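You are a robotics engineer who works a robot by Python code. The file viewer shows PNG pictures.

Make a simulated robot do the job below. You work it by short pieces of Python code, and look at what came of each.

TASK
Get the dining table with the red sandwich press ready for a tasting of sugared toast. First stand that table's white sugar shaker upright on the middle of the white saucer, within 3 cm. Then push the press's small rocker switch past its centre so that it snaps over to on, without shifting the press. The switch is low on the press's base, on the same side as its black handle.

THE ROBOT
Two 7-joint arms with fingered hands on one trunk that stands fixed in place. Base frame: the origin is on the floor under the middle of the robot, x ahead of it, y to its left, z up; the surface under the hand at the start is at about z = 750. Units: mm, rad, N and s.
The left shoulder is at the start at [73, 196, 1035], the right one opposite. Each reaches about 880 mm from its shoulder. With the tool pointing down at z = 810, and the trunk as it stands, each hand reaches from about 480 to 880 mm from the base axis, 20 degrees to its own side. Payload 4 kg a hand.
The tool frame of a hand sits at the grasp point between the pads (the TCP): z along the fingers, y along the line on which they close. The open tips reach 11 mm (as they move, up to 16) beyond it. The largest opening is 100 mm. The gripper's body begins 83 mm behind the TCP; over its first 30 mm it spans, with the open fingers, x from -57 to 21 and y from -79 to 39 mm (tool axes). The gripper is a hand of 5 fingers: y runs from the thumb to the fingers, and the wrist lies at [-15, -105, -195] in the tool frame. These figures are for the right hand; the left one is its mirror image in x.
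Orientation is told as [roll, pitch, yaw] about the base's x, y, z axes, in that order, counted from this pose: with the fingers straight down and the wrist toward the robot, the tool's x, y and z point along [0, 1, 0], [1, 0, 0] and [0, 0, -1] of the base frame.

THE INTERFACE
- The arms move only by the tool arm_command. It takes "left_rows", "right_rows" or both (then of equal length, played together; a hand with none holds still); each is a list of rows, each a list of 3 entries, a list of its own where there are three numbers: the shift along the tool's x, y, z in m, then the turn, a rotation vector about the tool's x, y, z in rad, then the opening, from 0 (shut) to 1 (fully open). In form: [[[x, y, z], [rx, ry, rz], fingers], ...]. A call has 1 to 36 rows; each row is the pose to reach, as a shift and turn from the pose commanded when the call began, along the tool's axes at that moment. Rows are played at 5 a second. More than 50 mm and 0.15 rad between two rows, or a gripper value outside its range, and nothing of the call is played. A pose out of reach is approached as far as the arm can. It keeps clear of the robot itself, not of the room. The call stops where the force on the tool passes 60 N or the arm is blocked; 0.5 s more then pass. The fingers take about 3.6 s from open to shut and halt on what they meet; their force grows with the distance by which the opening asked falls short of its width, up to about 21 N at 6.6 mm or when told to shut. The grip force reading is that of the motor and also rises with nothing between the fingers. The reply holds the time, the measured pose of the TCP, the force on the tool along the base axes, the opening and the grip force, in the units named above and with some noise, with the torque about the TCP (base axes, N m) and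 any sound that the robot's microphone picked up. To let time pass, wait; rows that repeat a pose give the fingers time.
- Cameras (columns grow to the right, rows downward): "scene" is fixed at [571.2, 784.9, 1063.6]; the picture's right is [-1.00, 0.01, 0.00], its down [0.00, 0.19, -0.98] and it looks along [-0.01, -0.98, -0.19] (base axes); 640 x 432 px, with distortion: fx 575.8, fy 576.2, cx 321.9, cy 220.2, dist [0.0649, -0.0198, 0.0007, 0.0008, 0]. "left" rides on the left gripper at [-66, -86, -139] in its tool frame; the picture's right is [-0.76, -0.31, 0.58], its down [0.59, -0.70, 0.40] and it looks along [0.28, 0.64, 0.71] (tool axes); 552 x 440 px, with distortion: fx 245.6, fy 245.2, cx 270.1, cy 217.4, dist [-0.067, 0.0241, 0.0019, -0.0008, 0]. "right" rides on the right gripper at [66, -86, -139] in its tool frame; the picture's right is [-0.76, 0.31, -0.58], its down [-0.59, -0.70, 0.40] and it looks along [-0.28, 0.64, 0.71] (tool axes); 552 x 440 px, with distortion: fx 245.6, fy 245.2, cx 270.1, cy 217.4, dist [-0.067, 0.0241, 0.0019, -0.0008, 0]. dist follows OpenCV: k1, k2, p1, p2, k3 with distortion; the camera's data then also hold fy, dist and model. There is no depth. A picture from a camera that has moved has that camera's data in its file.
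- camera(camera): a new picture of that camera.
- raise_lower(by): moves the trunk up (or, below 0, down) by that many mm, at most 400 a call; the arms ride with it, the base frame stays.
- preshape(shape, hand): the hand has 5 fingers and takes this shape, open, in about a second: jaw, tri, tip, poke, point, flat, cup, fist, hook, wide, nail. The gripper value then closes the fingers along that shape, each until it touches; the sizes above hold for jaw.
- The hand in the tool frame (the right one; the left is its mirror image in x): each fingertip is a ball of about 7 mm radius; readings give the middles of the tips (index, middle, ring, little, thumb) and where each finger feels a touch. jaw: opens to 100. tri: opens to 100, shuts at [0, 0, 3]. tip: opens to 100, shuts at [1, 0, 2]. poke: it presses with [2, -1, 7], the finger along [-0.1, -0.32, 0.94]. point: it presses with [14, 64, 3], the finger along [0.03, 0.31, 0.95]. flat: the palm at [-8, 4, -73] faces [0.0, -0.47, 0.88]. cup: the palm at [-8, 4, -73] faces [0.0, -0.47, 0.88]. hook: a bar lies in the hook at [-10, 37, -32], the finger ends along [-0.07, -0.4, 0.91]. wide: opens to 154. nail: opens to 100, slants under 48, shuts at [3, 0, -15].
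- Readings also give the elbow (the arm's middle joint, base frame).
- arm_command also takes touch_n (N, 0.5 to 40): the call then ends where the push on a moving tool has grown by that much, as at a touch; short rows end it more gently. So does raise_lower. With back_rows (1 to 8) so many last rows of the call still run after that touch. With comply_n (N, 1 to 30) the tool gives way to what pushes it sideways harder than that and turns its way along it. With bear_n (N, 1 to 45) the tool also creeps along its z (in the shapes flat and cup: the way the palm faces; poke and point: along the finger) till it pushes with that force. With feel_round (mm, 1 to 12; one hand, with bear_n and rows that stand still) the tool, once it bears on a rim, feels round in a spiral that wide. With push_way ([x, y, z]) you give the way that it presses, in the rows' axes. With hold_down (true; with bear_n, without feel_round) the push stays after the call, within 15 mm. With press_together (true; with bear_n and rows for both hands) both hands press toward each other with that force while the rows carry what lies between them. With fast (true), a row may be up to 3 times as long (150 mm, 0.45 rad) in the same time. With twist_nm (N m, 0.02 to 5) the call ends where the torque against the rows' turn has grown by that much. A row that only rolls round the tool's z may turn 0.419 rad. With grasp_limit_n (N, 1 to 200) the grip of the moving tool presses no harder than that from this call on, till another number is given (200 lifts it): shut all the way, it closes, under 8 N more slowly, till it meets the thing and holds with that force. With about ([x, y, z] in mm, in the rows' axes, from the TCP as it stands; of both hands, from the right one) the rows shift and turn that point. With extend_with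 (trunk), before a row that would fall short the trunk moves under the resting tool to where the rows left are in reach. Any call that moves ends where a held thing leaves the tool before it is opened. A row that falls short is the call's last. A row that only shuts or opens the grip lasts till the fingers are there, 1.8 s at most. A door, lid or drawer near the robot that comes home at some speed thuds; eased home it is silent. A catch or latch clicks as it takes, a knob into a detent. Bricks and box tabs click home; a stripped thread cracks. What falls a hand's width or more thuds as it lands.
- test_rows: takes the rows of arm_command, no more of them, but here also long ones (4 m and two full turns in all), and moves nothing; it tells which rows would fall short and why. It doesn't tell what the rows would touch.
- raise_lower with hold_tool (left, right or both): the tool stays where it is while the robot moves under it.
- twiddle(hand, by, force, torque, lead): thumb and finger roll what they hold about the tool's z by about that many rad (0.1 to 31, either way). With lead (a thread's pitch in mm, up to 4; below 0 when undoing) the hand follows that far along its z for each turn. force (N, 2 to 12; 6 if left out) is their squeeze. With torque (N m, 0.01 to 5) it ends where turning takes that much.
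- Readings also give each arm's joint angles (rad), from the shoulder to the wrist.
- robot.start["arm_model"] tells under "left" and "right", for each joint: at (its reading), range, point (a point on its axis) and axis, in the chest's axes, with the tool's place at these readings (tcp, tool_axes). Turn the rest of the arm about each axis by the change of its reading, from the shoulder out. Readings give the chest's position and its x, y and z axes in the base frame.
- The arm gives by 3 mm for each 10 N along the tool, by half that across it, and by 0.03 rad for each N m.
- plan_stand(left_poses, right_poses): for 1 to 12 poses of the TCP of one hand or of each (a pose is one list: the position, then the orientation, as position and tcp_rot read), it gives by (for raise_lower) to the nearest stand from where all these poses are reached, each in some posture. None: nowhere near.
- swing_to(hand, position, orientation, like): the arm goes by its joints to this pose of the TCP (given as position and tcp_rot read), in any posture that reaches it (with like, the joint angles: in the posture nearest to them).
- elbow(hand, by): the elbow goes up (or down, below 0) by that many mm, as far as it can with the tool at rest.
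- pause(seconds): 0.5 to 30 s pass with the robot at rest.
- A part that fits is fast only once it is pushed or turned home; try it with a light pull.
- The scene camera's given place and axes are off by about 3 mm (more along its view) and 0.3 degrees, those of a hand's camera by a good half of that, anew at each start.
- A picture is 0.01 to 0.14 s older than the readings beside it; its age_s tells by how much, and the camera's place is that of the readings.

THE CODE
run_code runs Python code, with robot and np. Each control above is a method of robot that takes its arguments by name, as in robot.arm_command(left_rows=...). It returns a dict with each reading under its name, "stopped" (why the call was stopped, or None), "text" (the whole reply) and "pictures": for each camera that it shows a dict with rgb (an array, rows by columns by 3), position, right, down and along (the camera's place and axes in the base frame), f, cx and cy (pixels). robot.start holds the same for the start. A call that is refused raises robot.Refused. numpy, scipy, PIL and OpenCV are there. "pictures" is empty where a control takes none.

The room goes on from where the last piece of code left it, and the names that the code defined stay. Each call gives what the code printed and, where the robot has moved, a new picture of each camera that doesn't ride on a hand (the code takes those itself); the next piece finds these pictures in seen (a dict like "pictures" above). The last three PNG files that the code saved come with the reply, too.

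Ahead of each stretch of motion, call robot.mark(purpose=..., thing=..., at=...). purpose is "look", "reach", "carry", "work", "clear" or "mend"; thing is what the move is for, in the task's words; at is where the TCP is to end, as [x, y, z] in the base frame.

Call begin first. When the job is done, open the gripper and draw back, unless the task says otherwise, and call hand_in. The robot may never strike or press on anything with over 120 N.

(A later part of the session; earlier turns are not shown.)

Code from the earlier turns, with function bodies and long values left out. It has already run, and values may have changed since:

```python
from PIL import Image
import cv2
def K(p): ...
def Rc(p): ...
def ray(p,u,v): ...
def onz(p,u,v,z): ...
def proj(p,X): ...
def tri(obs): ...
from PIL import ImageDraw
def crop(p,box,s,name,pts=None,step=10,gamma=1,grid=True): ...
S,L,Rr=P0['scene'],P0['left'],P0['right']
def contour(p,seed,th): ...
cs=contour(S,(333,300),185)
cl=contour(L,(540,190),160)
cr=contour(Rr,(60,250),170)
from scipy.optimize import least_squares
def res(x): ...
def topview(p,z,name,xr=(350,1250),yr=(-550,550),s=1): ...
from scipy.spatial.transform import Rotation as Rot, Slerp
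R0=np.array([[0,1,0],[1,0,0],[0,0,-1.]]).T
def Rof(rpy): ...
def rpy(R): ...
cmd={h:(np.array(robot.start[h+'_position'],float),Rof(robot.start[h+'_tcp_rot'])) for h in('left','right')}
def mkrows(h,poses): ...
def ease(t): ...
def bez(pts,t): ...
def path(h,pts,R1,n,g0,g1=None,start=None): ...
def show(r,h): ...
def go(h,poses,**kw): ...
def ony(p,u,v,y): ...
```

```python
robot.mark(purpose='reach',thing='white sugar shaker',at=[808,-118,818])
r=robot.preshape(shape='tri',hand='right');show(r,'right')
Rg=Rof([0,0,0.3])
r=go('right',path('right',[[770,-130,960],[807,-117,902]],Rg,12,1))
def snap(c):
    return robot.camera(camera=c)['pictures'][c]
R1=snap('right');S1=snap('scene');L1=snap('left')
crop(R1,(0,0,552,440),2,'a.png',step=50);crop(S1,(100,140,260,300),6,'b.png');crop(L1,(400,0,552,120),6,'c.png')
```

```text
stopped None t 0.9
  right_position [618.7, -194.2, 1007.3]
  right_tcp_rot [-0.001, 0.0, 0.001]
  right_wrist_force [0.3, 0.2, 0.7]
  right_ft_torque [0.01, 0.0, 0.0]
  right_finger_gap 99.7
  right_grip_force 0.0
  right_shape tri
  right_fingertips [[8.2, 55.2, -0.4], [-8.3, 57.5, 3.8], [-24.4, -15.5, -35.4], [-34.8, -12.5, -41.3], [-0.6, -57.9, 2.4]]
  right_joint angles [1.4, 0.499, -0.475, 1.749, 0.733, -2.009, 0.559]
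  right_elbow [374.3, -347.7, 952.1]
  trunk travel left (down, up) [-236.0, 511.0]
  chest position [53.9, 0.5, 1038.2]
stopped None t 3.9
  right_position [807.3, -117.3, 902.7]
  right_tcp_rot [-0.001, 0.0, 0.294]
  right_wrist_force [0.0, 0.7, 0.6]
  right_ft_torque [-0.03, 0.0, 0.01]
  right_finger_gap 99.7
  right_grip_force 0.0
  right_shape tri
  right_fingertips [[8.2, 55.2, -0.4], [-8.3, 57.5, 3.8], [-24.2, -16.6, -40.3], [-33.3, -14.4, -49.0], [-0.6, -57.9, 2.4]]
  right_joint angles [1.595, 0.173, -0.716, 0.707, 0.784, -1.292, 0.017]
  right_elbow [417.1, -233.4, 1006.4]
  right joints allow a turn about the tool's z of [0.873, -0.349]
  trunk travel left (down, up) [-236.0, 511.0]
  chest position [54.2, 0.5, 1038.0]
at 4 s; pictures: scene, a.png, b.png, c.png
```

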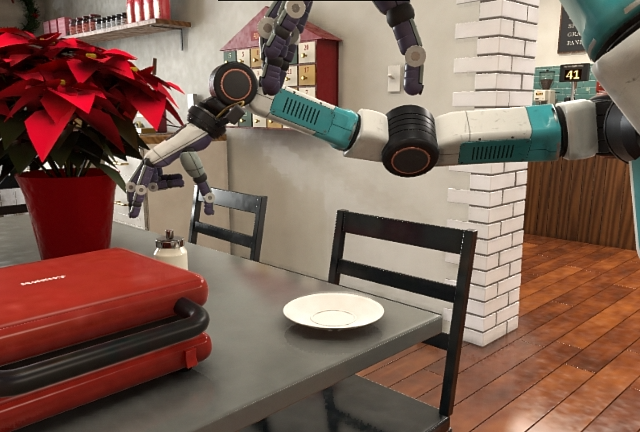

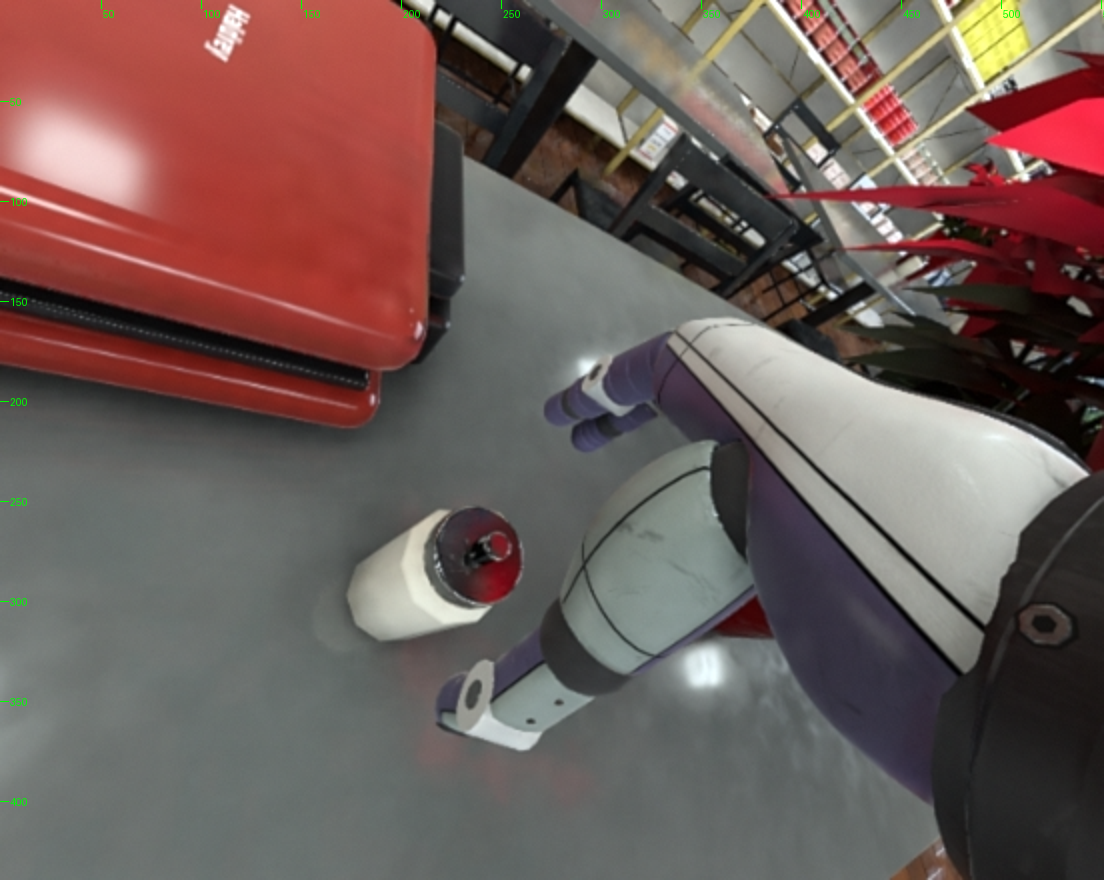

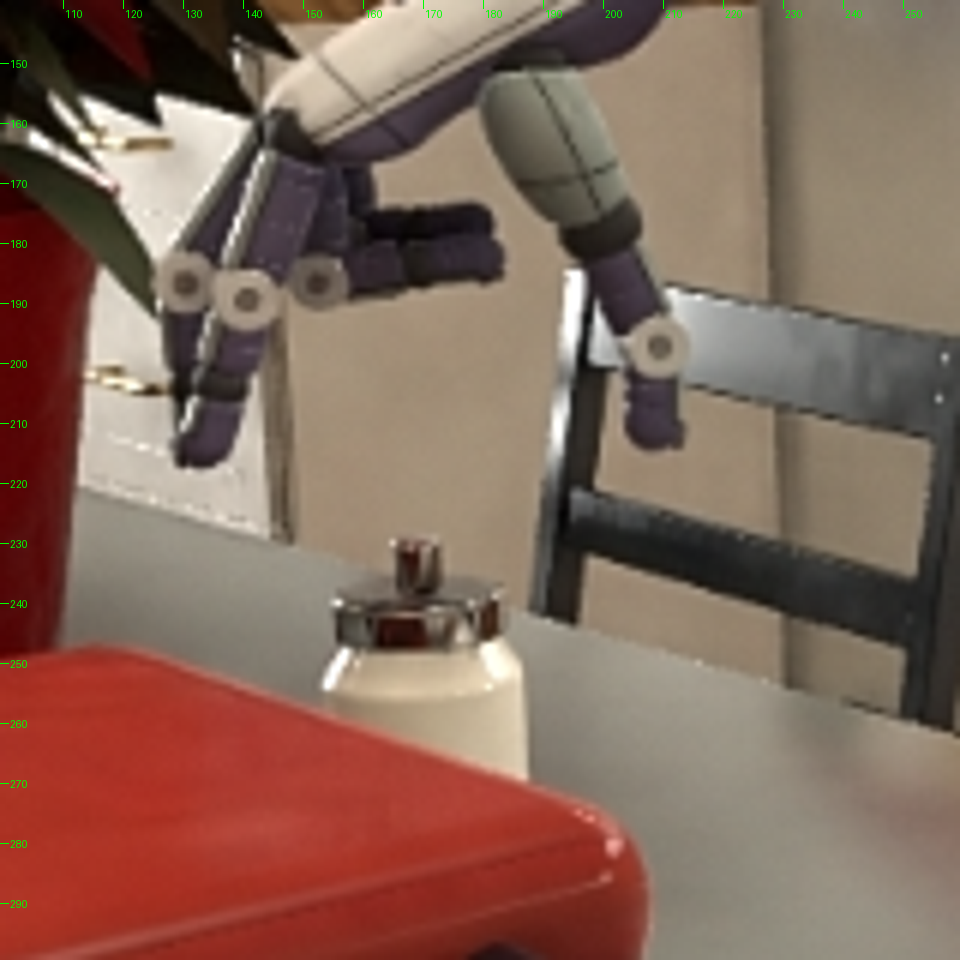

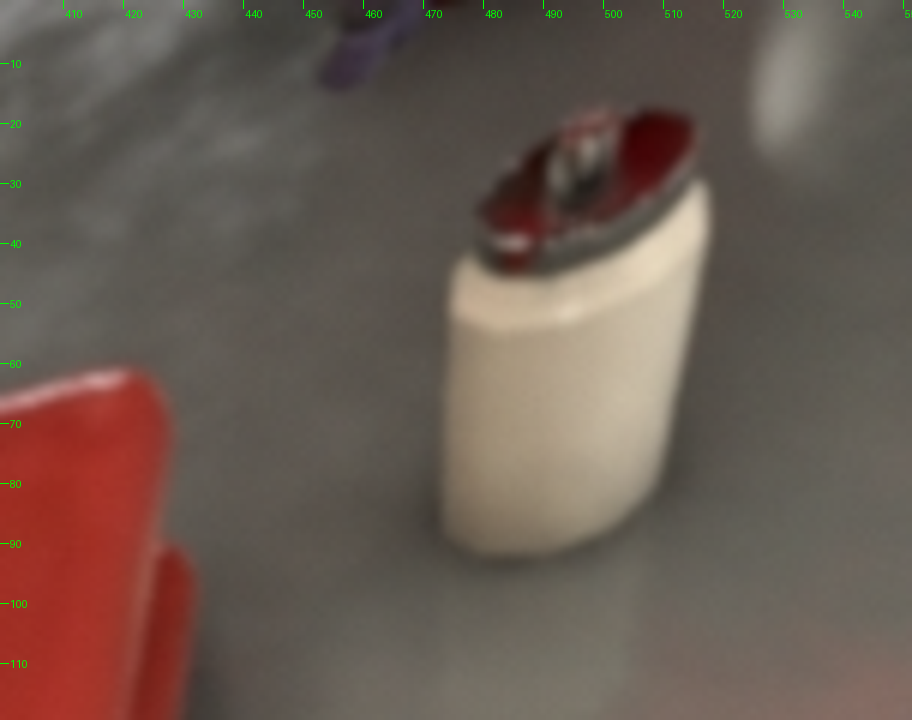

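```python
print(tri([(R1,249,272.3),(Rr,218.8,157.7)]))
print(tri([(R1,249,272.3),(Rr,218.8,157.7),(L,498.3,20),(S,169,229.7)]))
def tips(r,h):
    return np.array(r[h+'_position'])+np.array(r[h+'_fingertips'])@Rof(r[h+'_tcp_rot']).T
r_pre=r
T=tips(r,'right');print(T,proj(S1,T),proj(R1,T),proj(L1,T))
def circ(c,rad,z,n=24): 
    a=np.linspace(0,2*np.pi,n,endpoint=False);return np.stack([c[0]+rad*np.cos(a),c[1]+rad*np.sin(a),np.full(n,z)],1)
c=tri([(R1,249,272.3),(Rr,218.8,157.7)])[0]
M=np.vstack([circ(c,26.5,750),circ(c,26.5,834),circ(c,22,858),[c],T])
crop(R1,(160,180,320,380),5,'a.png',proj(R1,M))
crop(Rr,(150,130,260,220),8,'b.png',proj(Rr,M))
Rl=Rof([0.3,0,0.3]);print(Rl, Rl@np.array([-24,0,-38]))
t=robot.test_rows(right_rows=mkrows('right',[([808,-118,822],Rl,1),([808,-118,870],Rl,1),([549,-28,870],Rl,1),([549,-28,828],Rl,1),([549,-28,920],Rl,1)]));print(t['text'])
```

```text
(array([ 813.339, -119.749,  871.055]), [0.9, 0.9])
(array([ 808.238, -118.457,  875.754]), [2.5, 0.9, 3.8, 5.1])
[[ 857.755  -93.455  903.092]
 [ 864.739 -108.585  898.908]
 [ 798.413 -145.233  943.024]
 [ 803.153 -153.297  951.733]
 [ 752.059 -134.655  900.301]] [[128.127 214.686]
 [126.852 215.583]
 [174.066 184.46 ]
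 [172.04  178.49 ]
 [202.806 211.622]] [[277.978 205.13 ]
 [289.898 216.828]
 [325.362 292.459]
 [348.09  294.089]
 [229.201 349.277]] [[459.556  11.063]
 [465.099   5.434]
 [546.404 -56.975]
 [554.491 -74.726]
 [563.975  -7.257]]
[[-0.282  0.955 -0.087]
 [ 0.913  0.296  0.282]
 [ 0.296  0.    -0.955]] [ 10.094 -32.632  29.21 ]
every row is in reach
right fingertips at the last pose, as now bent (base frame): [[598.0, -3.0, 924.0], [605.0, -18.0, 915.0], [543.0, -65.0, 954.0], [547.0, -76.0, 959.0], [492.0, -43.0, 919.0]]
at 4 s; pictures: scene, a.png, b.png
```

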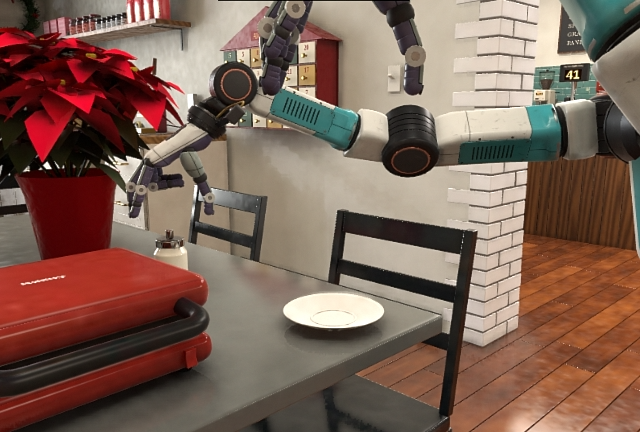

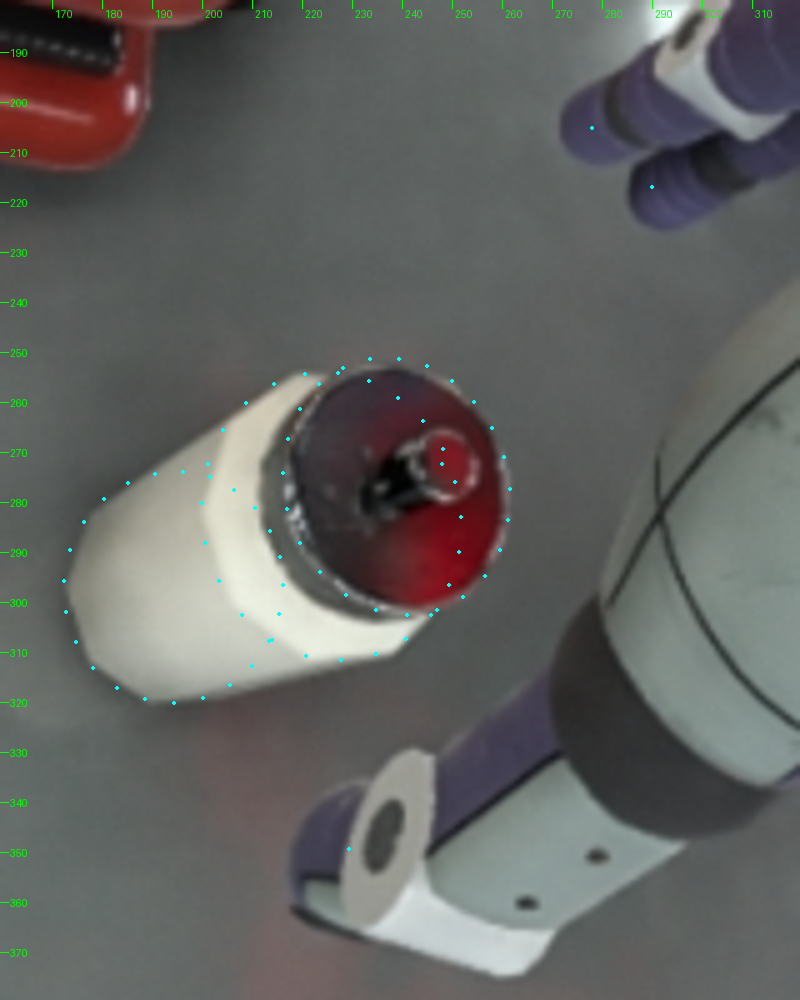

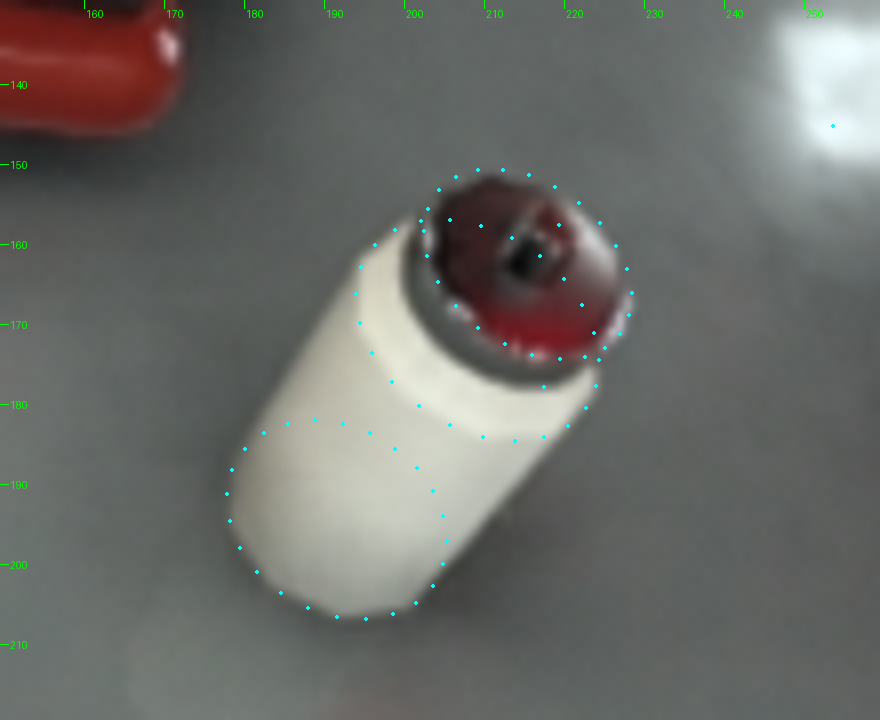

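```python
robot.mark(purpose='reach',thing='white sugar shaker',at=[812.5,-120,821])
ps=path('right',[[812.5,-121,885],[812.5,-121,850],[812.5,-120,821]],Rl,9,1)
sl=Slerp([0,1],Rot.from_matrix([Rg,Rl]))
ps=[(p,sl(ease(min(1,(i+1)/6))).as_matrix(),1-0.2*max(0,(i-3)/5)) for i,(p,R,g) in enumerate(ps)]
r=go('right',ps)
R2=snap('right');S2=snap('scene')
crop(R2,(140,150,400,400),4,'a.png',proj(R2,M[:-5]),step=50);crop(S2,(100,170,260,300),6,'b.png')
```

```text
stopped None t 6.2
  right_position [811.9, -119.3, 821.2]
  right_tcp_rot [0.302, 0.001, 0.3]
  right_wrist_force [0.3, -0.1, -0.6]
  right_ft_torque [0.02, -0.03, 0.03]
  right_finger_gap 81.3
  right_grip_force 0.1
  right_shape tri
  right_fingertips [[8.8, 46.2, 2.3], [-8.6, 47.5, 4.5], [-24.9, -16.5, -41.1], [-34.2, -15.6, -48.6], [-0.3, -48.0, 2.4]]
  right_joint angles [1.56, 0.12, -0.532, 0.346, 0.977, -1.112, -0.22]
  right_elbow [411.8, -223.0, 994.7]
  right joints allow a turn about the tool's z of [0.873, 0.0]
  trunk travel left (down, up) [-236.0, 511.0]
  chest position [54.1, 0.4, 1038.0]
at 6 s; pictures: scene, a.png, b.png
```

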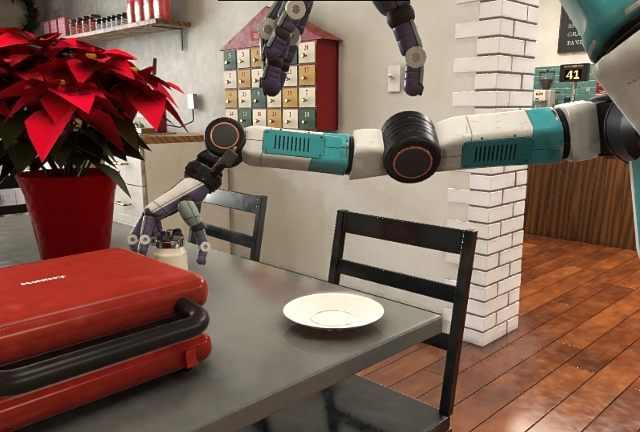

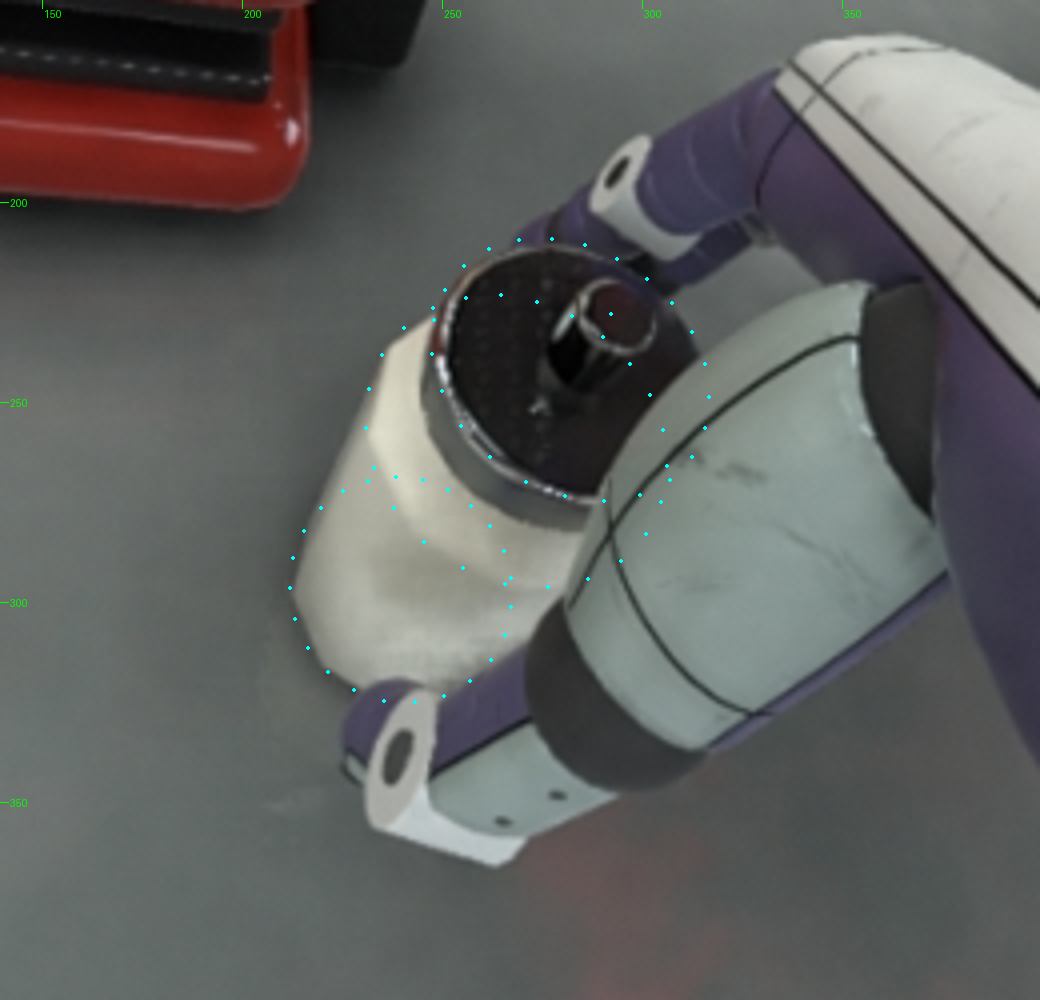

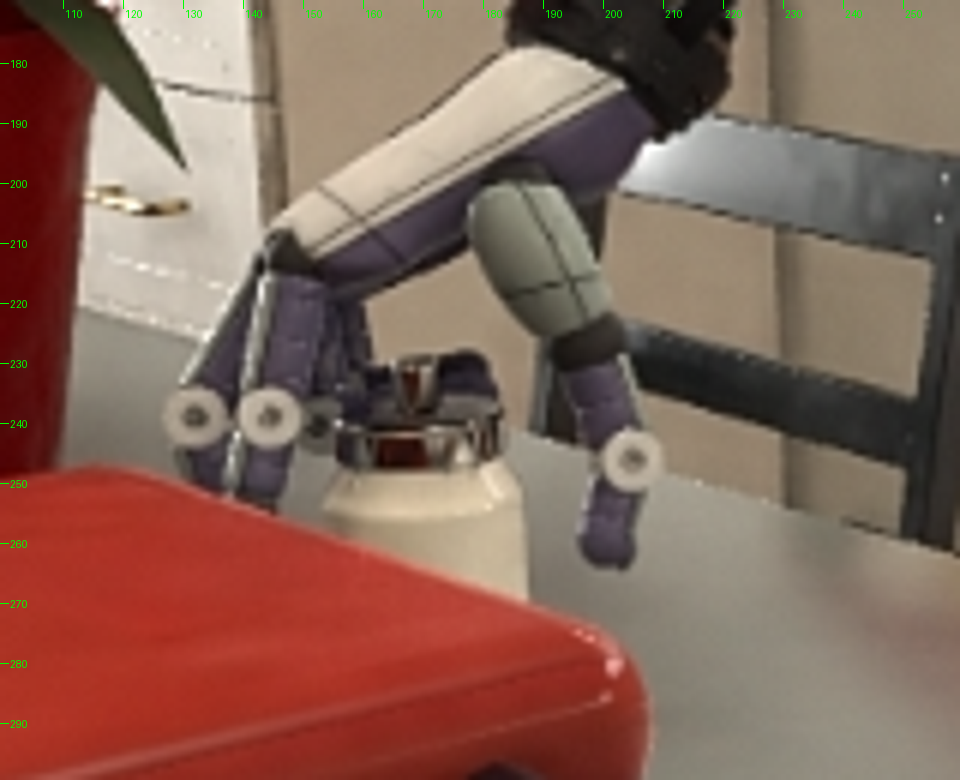

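```python
p,Q=cmd['right']
r=go('right',[(p,Q,0),(p,Q,0)],grasp_limit_n=14)
print(r['text'])
R3=snap('right');S3=snap('scene');r_grip=r
crop(R3,(140,150,400,400),4,'a.png',proj(R3,M[:-5]),step=50);crop(S3,(100,170,260,300),6,'b.png')
# saucer from right camera alone
def fit(p,c,z):
    q=np.array([onz(p,u,v,z) for u,v in c]);f=least_squares(lambda x:np.hypot(q[:,0]-x[0],q[:,1]-x[1])-x[2],[550,-30,75]);return f.x
for z in(766,770,774): print(z,fit(Rr,cr,z),fit(L,cl,z),fit(S,cs,z))
```

```text
stopped None t 9.7
  right_position [810.9, -119.3, 821.9]
  right_tcp_rot [0.302, 0.001, 0.3]
  right_wrist_force [0.8, -0.1, -0.1]
  right_mean force [-0.18, 0.13, 0.01]
  right_ft_torque [0.0, -0.02, 0.0]
  right_finger_gap 51.8
  right_grip_force 14.2
  right_shape tri
  right_fingertips [[8.6, 33.3, 4.1], [-8.4, 29.6, 4.4], [-23.5, -20.0, -53.9], [-31.8, -17.5, -61.9], [1.4, -31.2, 3.1]]
  right_touch [[9.0, 27.2, -9.8], [-8.1, 26.0, 4.1], None, None, [1.1, -26.4, 2.7]]
  right_joint angles [1.55, 0.127, -0.534, 0.374, 0.974, -1.121, -0.208]
  right_elbow [413.4, -224.0, 994.3]
  right joints allow a turn about the tool's z of [0.873, 0.0]
  trunk travel left (down, up) [-236.0, 511.0]
  chest position [54.2, 0.4, 1037.9]
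time: 9.7
left_position: [551.4, 302.3, 1081.3]
left_tcp_rot: [0.0, 0.002, -0.001]
left_wrist_force: [0.1, -0.3, 0.1]
left_mean force: [-0.03, -0.11, 0.04]
left_ft_torque: [0.01, 0.03, 0.0]
left_finger_gap: 99.8
left_grip_force: 0.0
left_shape: jaw
left_fingertips: [[-5.4, 54.0, 0.3], [10.7, 57.1, 4.2], [28.2, 57.7, 0.2], [42.6, 53.3, -21.1], [0.5, -57.9, 3.0]]
left_joint angles: [1.576, 0.86, -0.504, 1.791, 1.121, -2.011, 0.55]
left_elbow: [308.2, 445.0, 1020.0]
right_position: [810.9, -119.3, 821.9]
right_tcp_rot: [0.302, 0.001, 0.3]
right_wrist_force: [0.8, -0.1, -0.1]
right_mean force: [-0.18, 0.13, 0.01]
right_ft_torque: [0.0, -0.02, 0.0]
right_finger_gap: 51.8
right_grip_force: 14.2
right_shape: tri
right_fingertips: [[8.6, 33.3, 4.1], [-8.4, 29.6, 4.4], [-23.5, -20.0, -53.9], [-31.8, -17.5, -61.9], [1.4, -31.2, 3.1]]
right_touch: [[9.0, 27.2, -9.8], [-8.1, 26.0, 4.1], -, -, [1.1, -26.4, 2.7]]
right_joint angles: [1.55, 0.127, -0.534, 0.374, 0.974, -1.121, -0.208]
right_elbow: [413.4, -224.0, 994.3]
right joints allow a turn about the tool's z of: [0.873, 0.0]
trunk travel left (down, up): [-236.0, 511.0]
chest position: [54.2, 0.4, 1037.9]
chest axes: [[0.9838, 0.0, -0.1795], [0.0, 1.0, 0.0], [0.1795, 0.0, 0.9838]]
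766 [549.489 -26.036  77.718] [555.398 -31.157  75.264] [543.446 -48.638  76.36 ]
770 [549.314 -27.093  76.901] [554.618 -28.813  74.604] [543.819 -37.435  75.334]
774 [549.14  -28.151  76.085] [553.839 -26.468  73.943] [544.192 -26.231  74.308]
at 10 s; pictures: scene, a.png, b.png
```

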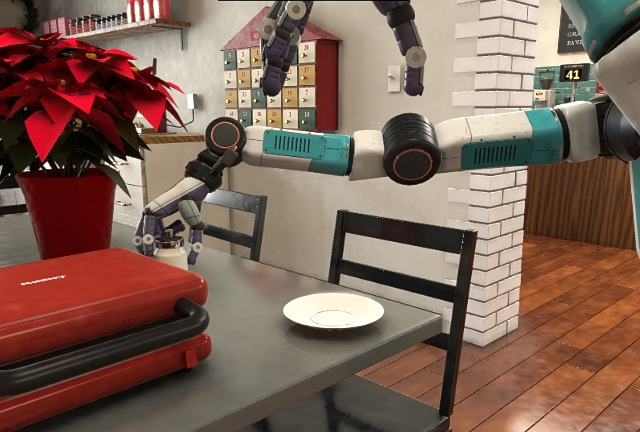

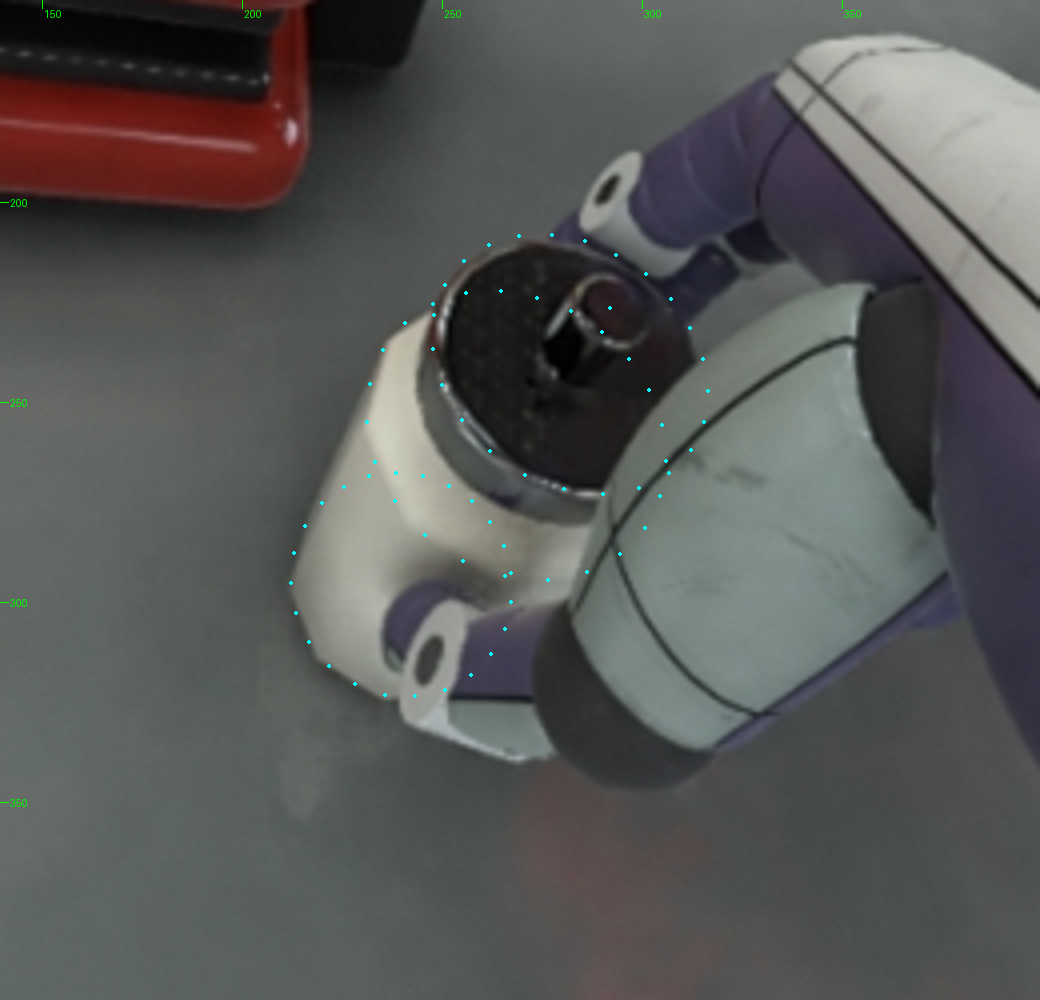

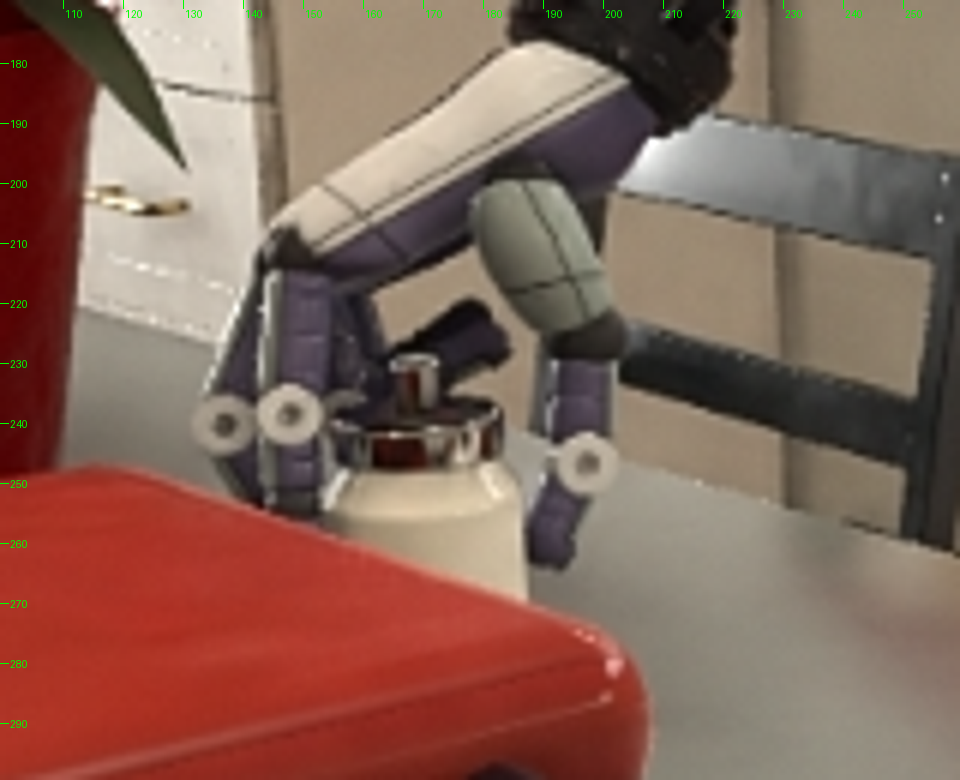

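```python
robot.mark(purpose='carry',thing='white sugar shaker',at=[549,-27.5,831])
r=go('right',path('right',[[806,-118,905],[549,-27.5,920],[549,-27.5,846]],Rl,17,0))
R4=snap('right');S4=snap('scene');L4=snap('left')
print(ony(S,332.5,317.3,-27))
d=np.array(r['right_position'])-np.array(r_grip['right_position'])
MS=np.vstack([circ([550,-27.5],75,773),circ([550,-27.5],35,760)])
crop(R4,(100,150,400,440),3,'a.png',proj(R4,np.vstack([M[:-5]+d,MS])),step=50);crop(S4,(260,200,410,345),6,'b.png');crop(L4,(0,0,552,440),2,'c.png',step=50)
```

```text
stopped None t 13.6
  right_position [548.5, -24.3, 847.5]
  right_tcp_rot [0.302, 0.001, 0.3]
  right_wrist_force [-0.1, 0.9, -3.0]
  right_ft_torque [-0.02, -0.05, -0.01]
  right_finger_gap 51.3
  right_grip_force 14.5
  right_shape tri
  right_fingertips [[8.6, 33.3, 4.1], [-7.8, 30.1, 3.7], [-23.2, -18.3, -54.7], [-32.7, -17.3, -62.4], [-0.3, -31.2, 2.3]]
  right_touch [[7.8, 26.4, -9.3], [-7.2, 25.8, 4.6], None, None, [-0.2, -26.0, 2.3]]
  right_joint angles [0.991, 0.449, -0.613, 2.028, 0.822, -1.611, 0.754]
  right_elbow [321.4, -329.6, 834.5]
  right joints allow a turn about the tool's z of [2.269, -3.491]
  the right forearm leant on something, up to 20 N 
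  trunk travel left (down, up) [-236.0, 511.0]
  chest position [55.5, 1.4, 1039.5]
[545.427 -27.    760.073]
at 14 s; pictures: scene, a.png, b.png, c.png
```

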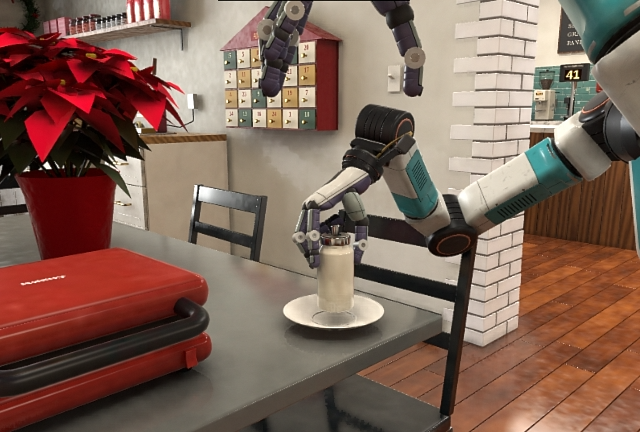

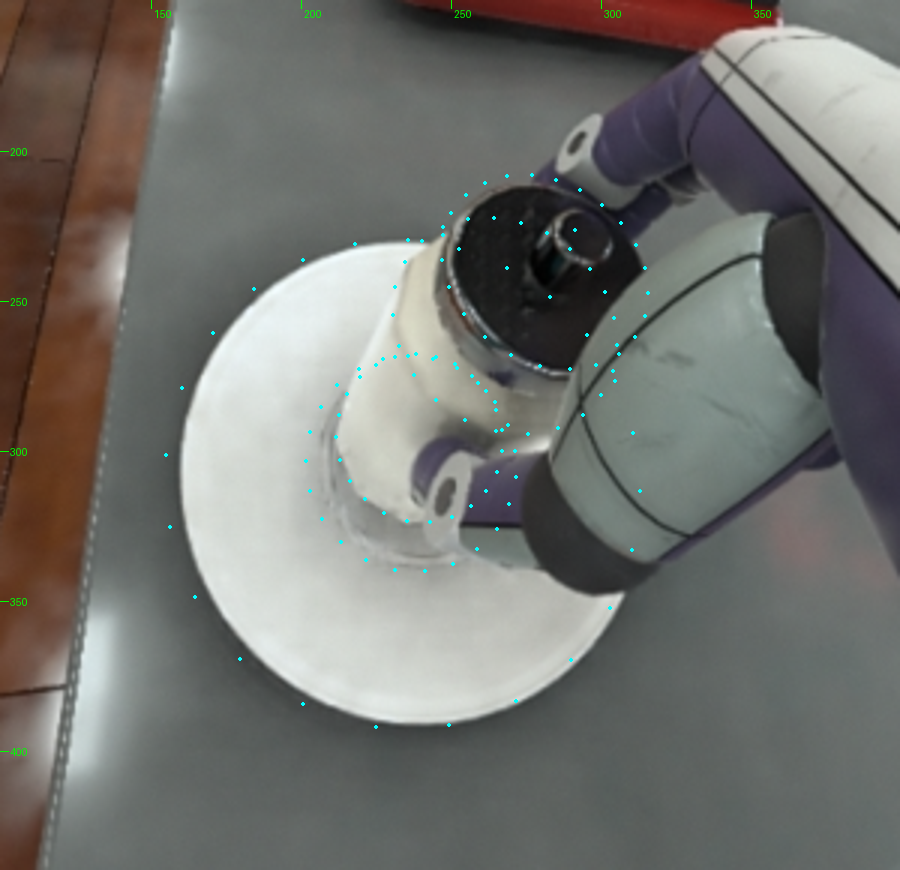

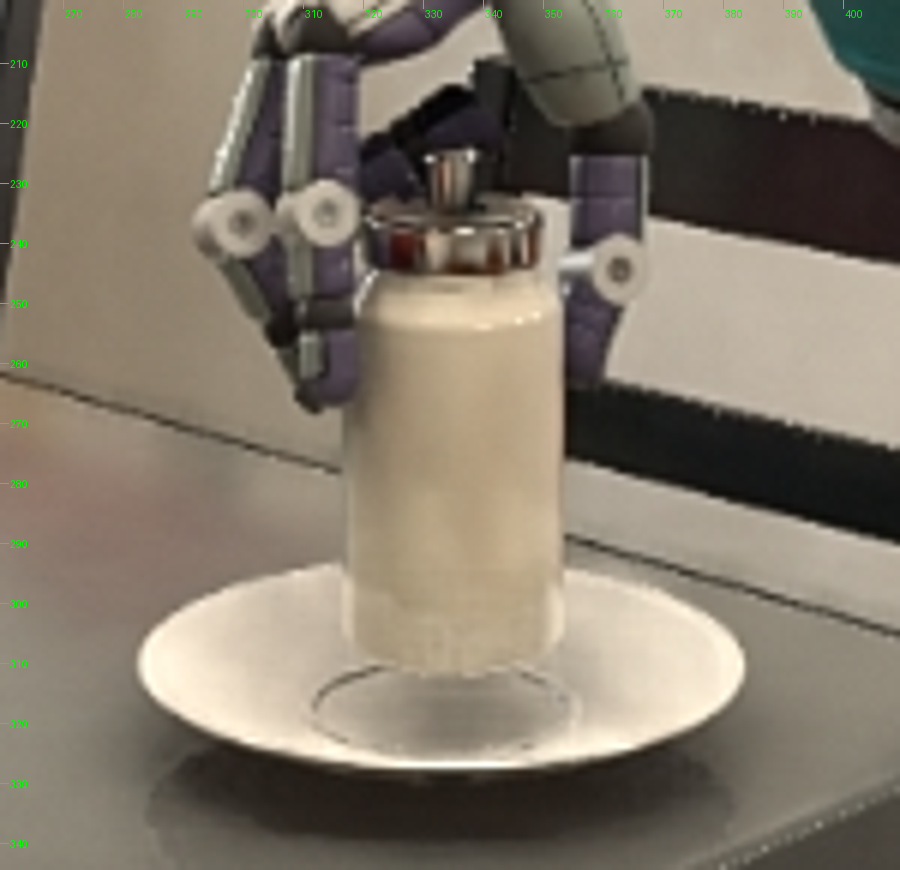

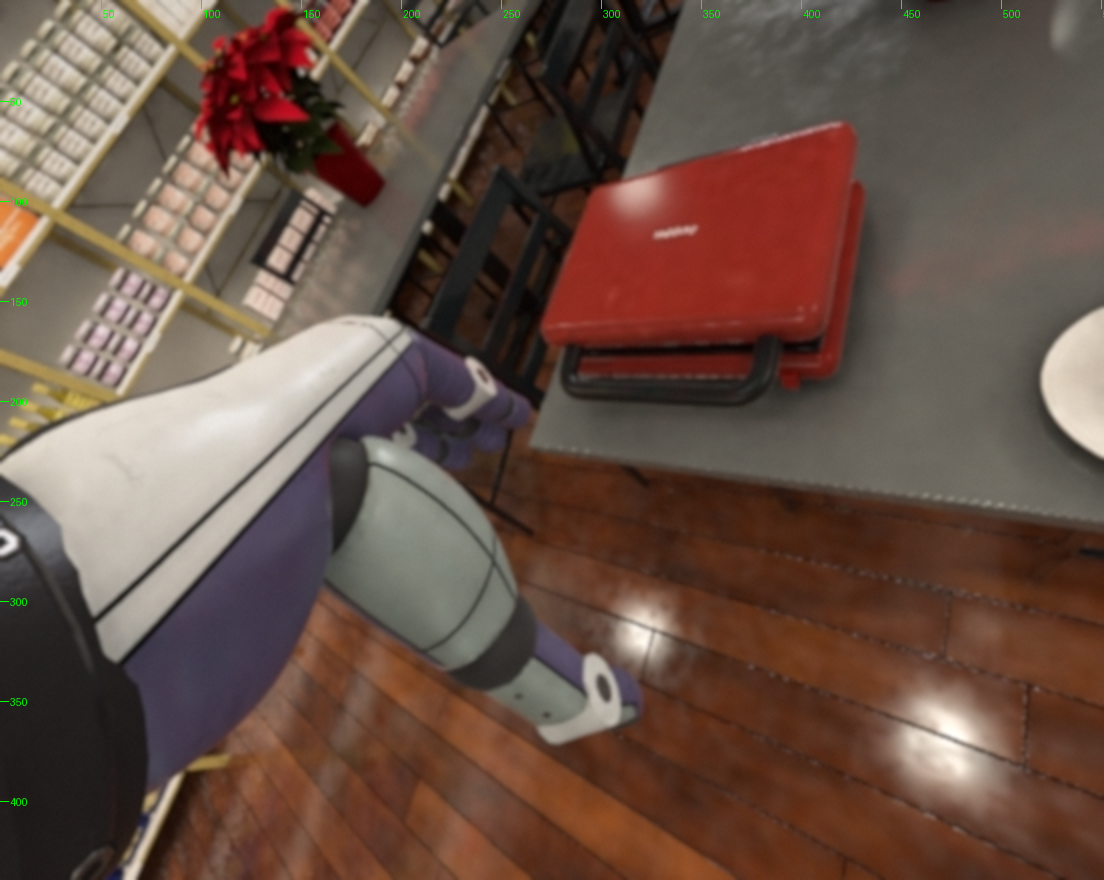

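```python
a=crop(S,(320,150,520,432),3,'a.png',step=20,gamma=.6);b=crop(S4,(320,150,520,432),3,'a.png',step=20,gamma=.6)
im=Image.new('RGB',(a.width*2,a.height));im.paste(a,(0,0));im.paste(b,(a.width,0));im.save('a.png')
crop(R4,(0,0,552,440),2,'b.png',step=50)
print(r['text'])
```

```text
time: 13.6
left_position: [551.5, 301.9, 1081.1]
left_tcp_rot: [0.0, 0.002, 0.001]
left_wrist_force: [0.3, 0.4, 0.1]
left_ft_torque: [-0.01, 0.02, -0.03]
left_finger_gap: 99.8
left_grip_force: 0.1
left_shape: jaw
left_fingertips: [[-5.4, 54.0, 0.3], [10.7, 57.1, 4.2], [28.2, 57.7, 0.2], [42.6, 53.3, -21.1], [0.5, -57.9, 3.0]]
left_joint angles: [1.576, 0.86, -0.504, 1.789, 1.121, -2.011, 0.55]
left_elbow: [308.2, 445.0, 1020.0]
right_position: [548.5, -24.3, 847.5]
right_tcp_rot: [0.302, 0.001, 0.3]
right_wrist_force: [-0.1, 0.9, -3.0]
right_ft_torque: [-0.02, -0.05, -0.01]
right_finger_gap: 51.3
right_grip_force: 14.5
right_shape: tri
right_fingertips: [[8.6, 33.3, 4.1], [-7.8, 30.1, 3.7], [-23.2, -18.3, -54.7], [-32.7, -17.3, -62.4], [-0.3, -31.2, 2.3]]
right_touch: [[7.8, 26.4, -9.3], [-7.2, 25.8, 4.6], -, -, [-0.2, -26.0, 2.3]]
right_joint angles: [0.991, 0.449, -0.613, 2.028, 0.822, -1.611, 0.754]
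right_elbow: [321.4, -329.6, 834.5]
right joints allow a turn about the tool's z of: [2.269, -3.491]
the right forearm leant on something, up to 20 N
trunk travel left (down, up): [-236.0, 511.0]
chest position: [55.5, 1.4, 1039.5]
chest axes: [[0.9837, -0.0001, -0.18], [0.0, 1.0, -0.0007], [0.18, 0.0007, 0.9837]]
at 14 s; pictures: a.png, b.png
```

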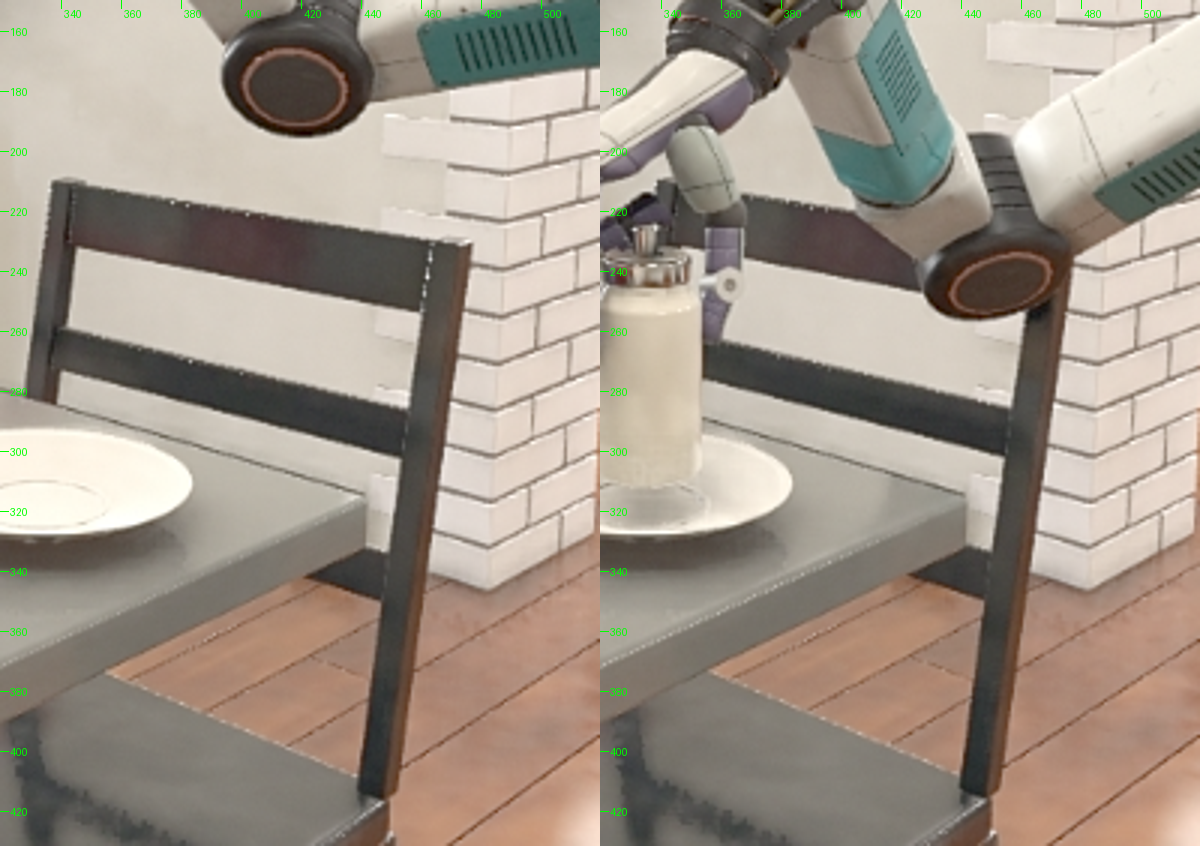

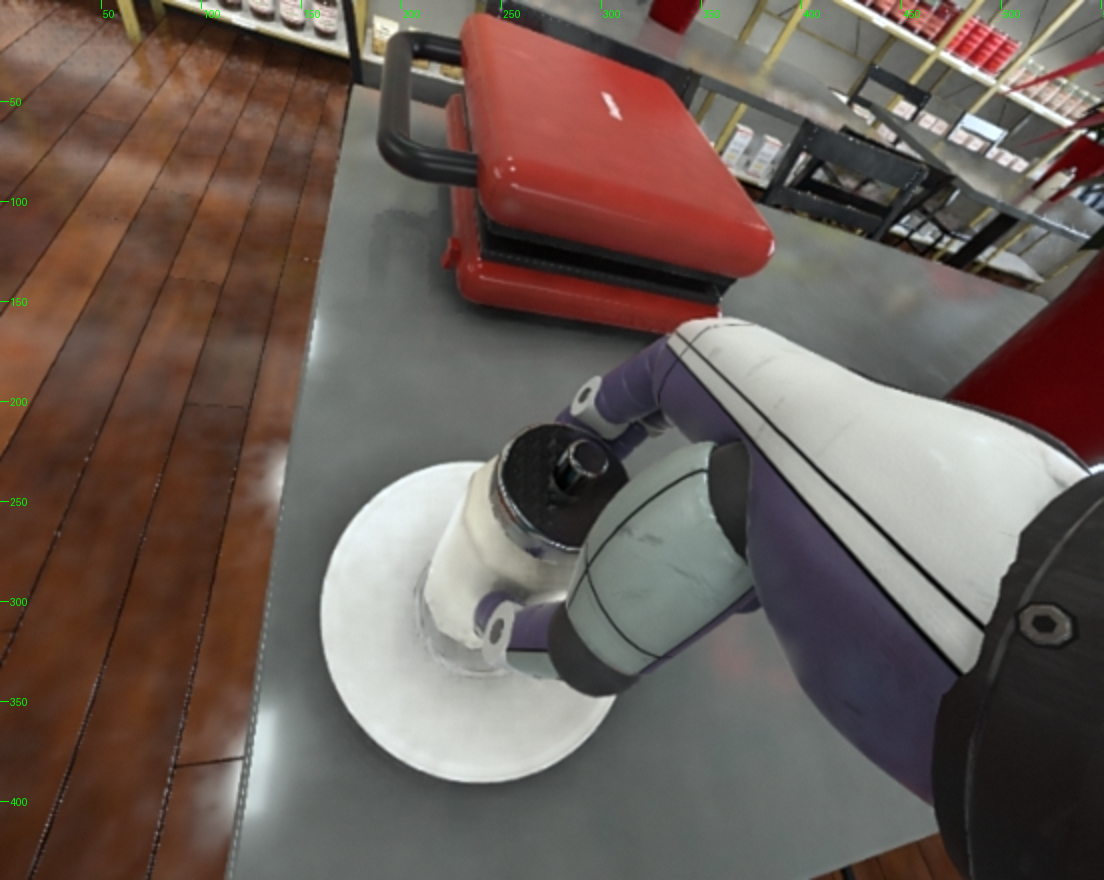

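```python
def fk(h,q,r):
    m=robot.start['arm_model'][h];C=np.array(r['chest axes']).T;c0=np.array(r['chest position'])
    R=np.eye(3);t=np.zeros(3);pts=[];axs=[]
    for i in range(7):
        p=np.array(m['point'][i]);a=np.array(m['axis'][i]);pts.append(c0+C@(R@p+t));axs.append(C@R@a)
        Ri=Rot.from_rotvec(a*(q[i]-m['at'][i])).as_matrix();t=t+R@(p-Ri@p);R=R@Ri
    return np.array(pts),np.array(axs),c0+C@(R@np.array(m['tcp'])+t),C@R@np.array(m['tool_axes']).T
q=np.array(r['right_joint angles']);pts,axs,tcp,Rt=fk('right',q,r);print(pts,axs[3],tcp,rpy(Rt))
def ik(h,p,R,q0,r,ez=None):
    def f(q):
        a,b,t,Q=fk(h,q,r);e=list(t-p)+list(200*Rot.from_matrix(Q@R.T).as_rotvec())+list(0.3*(q-q0))
        if ez is not None:e.append(a[3,2]-ez)
        return e
    rg=np.array(robot.start['arm_model'][h]['range'])
    s=least_squares(f,np.clip(q0,rg[:,0]+1e-3,rg[:,1]-1e-3),bounds=(rg[:,0],rg[:,1]));return s.x,s.cost
def cyl(c,a,X,rad=46,hl=42):
    d=X-c;s=d@a;rr=np.linalg.norm(d-np.outer(s,a),axis=1)
    e=np.stack([rr-rad,abs(s)-hl],1);D=np.linalg.norm(np.maximum(e,0),axis=1)+np.minimum(e.max(1),0);i=D.argmin();return round(D[i],1),round(s[i])
for hh in(815,820,825,830):
    A,B=onz(S,470,231,hh),onz(S,337,210,hh);X=A+np.linspace(0,1,200)[:,None]*(B-A)
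    print(hh,A,B,cyl(pts[3],axs[3],X))
    q1,_=ik('right',tcp+[4,0,25],Rt,q,r);a,b,_,_=fk('right',q1,r);out=[cyl(a[3],b[3],X)];z0=a[3,2]
    for dz in(15,30,45,60,90):
        q1,_=ik('right',tcp+[4,0,25],Rt,q1,r,z0+dz);a,b,_,_=fk('right',q1,r);out.append(cyl(a[3],b[3],X))
    print('  ',out,a[3],q1)
```

```text
[[  74.62  -123.902 1036.292]
 [  74.62  -194.802 1036.342]
 [ 141.856 -239.533  972.45 ]
 [ 321.346 -328.219  836.163]
 [ 387.712 -266.446  890.897]
 [ 469.598 -124.836 1031.113]
 [ 497.347 -102.685  989.125]] [ 0.139 -0.736  0.662] [548.691 -25.144 849.208] [0.299 0.    0.301]
815 [ 251.034 -379.436  815.   ] [ 515.778 -634.092  815.   ] (np.float64(37.2), 36)
   [(np.float64(54.0), 36), (np.float64(55.2), 4), (np.float64(54.7), -23), (np.float64(53.2), -46), (np.float64(55.5), -62), (np.float64(74.4), -98)] [ 341.579 -390.19   939.908] [ 1.347  0.678 -1.011  2.011  1.053 -1.347  0.98 ]
820 [ 257.473 -356.019  820.   ] [ 516.892 -605.552  820.   ] (np.float64(16.6), 27)
   [(np.float64(33.8), 25), (np.float64(34.4), -4), (np.float64(33.5), -29), (np.float64(32.6), -48), (np.float64(38.3), -63), (np.float64(64.0), -97)] [ 341.579 -390.19   939.908] [ 1.347  0.678 -1.011  2.011  1.053 -1.347  0.98 ]
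825 [ 263.913 -332.601  825.   ] [ 518.007 -577.012  825.   ] (np.float64(-3.9), 18)
   [(np.float64(13.5), 15), (np.float64(13.6), -12), (np.float64(12.4), -36), (np.float64(14.2), -49), (np.float64(26.0), -62), (np.float64(57.7), -95)] [ 341.579 -390.19   939.908] [ 1.347  0.678 -1.011  2.011  1.053 -1.347  0.98 ]
830 [ 270.352 -309.183  830.   ] [ 519.122 -548.473  830.   ] (np.float64(-24.5), 9)
   [(np.float64(-6.7), 5), (np.float64(-7.2), -20), (np.float64(-6.6), -35), (np.float64(4.0), -45), (np.float64(20.6), -60), (np.float64(55.1), -94)] [ 341.579 -390.19   939.908] [ 1.347  0.678 -1.011  2.011  1.053 -1.347  0.98 ]
at 14 s; pictures: none, as the robot has not moved
```

```python
robot.mark(purpose='mend',thing='right elbow off the chair back',at=[553,-26,872])
r=go('right',path('right',[[553,-26,872]],Rl,3,0))
r=robot.elbow(hand='right',by=100);show(r,'right')
R5=snap('right');S5=snap('scene');r5=r
d=np.array(r['right_position'])-np.array(r_grip['right_position'])
crop(R5,(100,150,400,440),3,'a.png',proj(R5,np.vstack([M[:-5]+d,MS])),step=50);crop(S5,(260,190,410,345),6,'b.png')
```

```text
stopped None t 14.7
  right_position [553.5, -25.1, 874.0]
  right_tcp_rot [0.302, 0.001, 0.3]
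  right_wrist_force [0.2, 0.1, -2.8]
  right_ft_torque [-0.05, -0.02, 0.03]
  right_finger_gap 51.3
  right_grip_force 14.0
  right_shape tri
  right_fingertips [[8.6, 33.3, 4.1], [-7.8, 30.1, 3.7], [-23.2, -18.3, -54.7], [-32.7, -17.3, -62.4], [-0.3, -31.2, 2.3]]
  right_touch [[8.5, 26.9, -10.2], [-7.6, 26.2, 3.7], None, None, [-0.1, -26.4, 3.8]]
  right_joint angles [1.052, 0.426, -0.6, 2.004, 0.852, -1.656, 0.761]
  right_elbow [333.0, -321.7, 848.1]
  right joints allow a turn about the tool's z of [2.793, -3.491]
  the right forearm leant on something, up to 17 N 
  trunk travel left (down, up) [-236.0, 511.0]
  chest position [55.3, 0.6, 1038.1]
stopped None t 15.9
  right_position [553.5, -25.3, 873.6]
  right_tcp_rot [0.302, 0.001, 0.3]
  right_wrist_force [-0.4, 0.0, -2.4]
  right_ft_torque [-0.01, -0.02, -0.01]
  right_finger_gap 51.3
  right_grip_force 13.4
  right_shape tri
  right_fingertips [[8.6, 33.3, 4.1], [-9.7, 30.1, 4.2], [-23.2, -18.3, -54.7], [-32.7, -17.3, -62.4], [1.8, -31.6, 3.3]]
  right_touch [[8.2, 26.6, -10.6], [-7.6, 25.6, 3.5], None, None, [1.7, -25.8, 3.0]]
  right_joint angles [1.4, 0.696, -1.079, 2.005, 1.073, -1.304, 1.005]
  right_elbow [340.3, -395.9, 949.2]
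  trunk travel left (down, up) [-236.0, 511.0]
  chest position [55.4, 0.6, 1038.2]
at 16 s; pictures: scene, a.png, b.png
```

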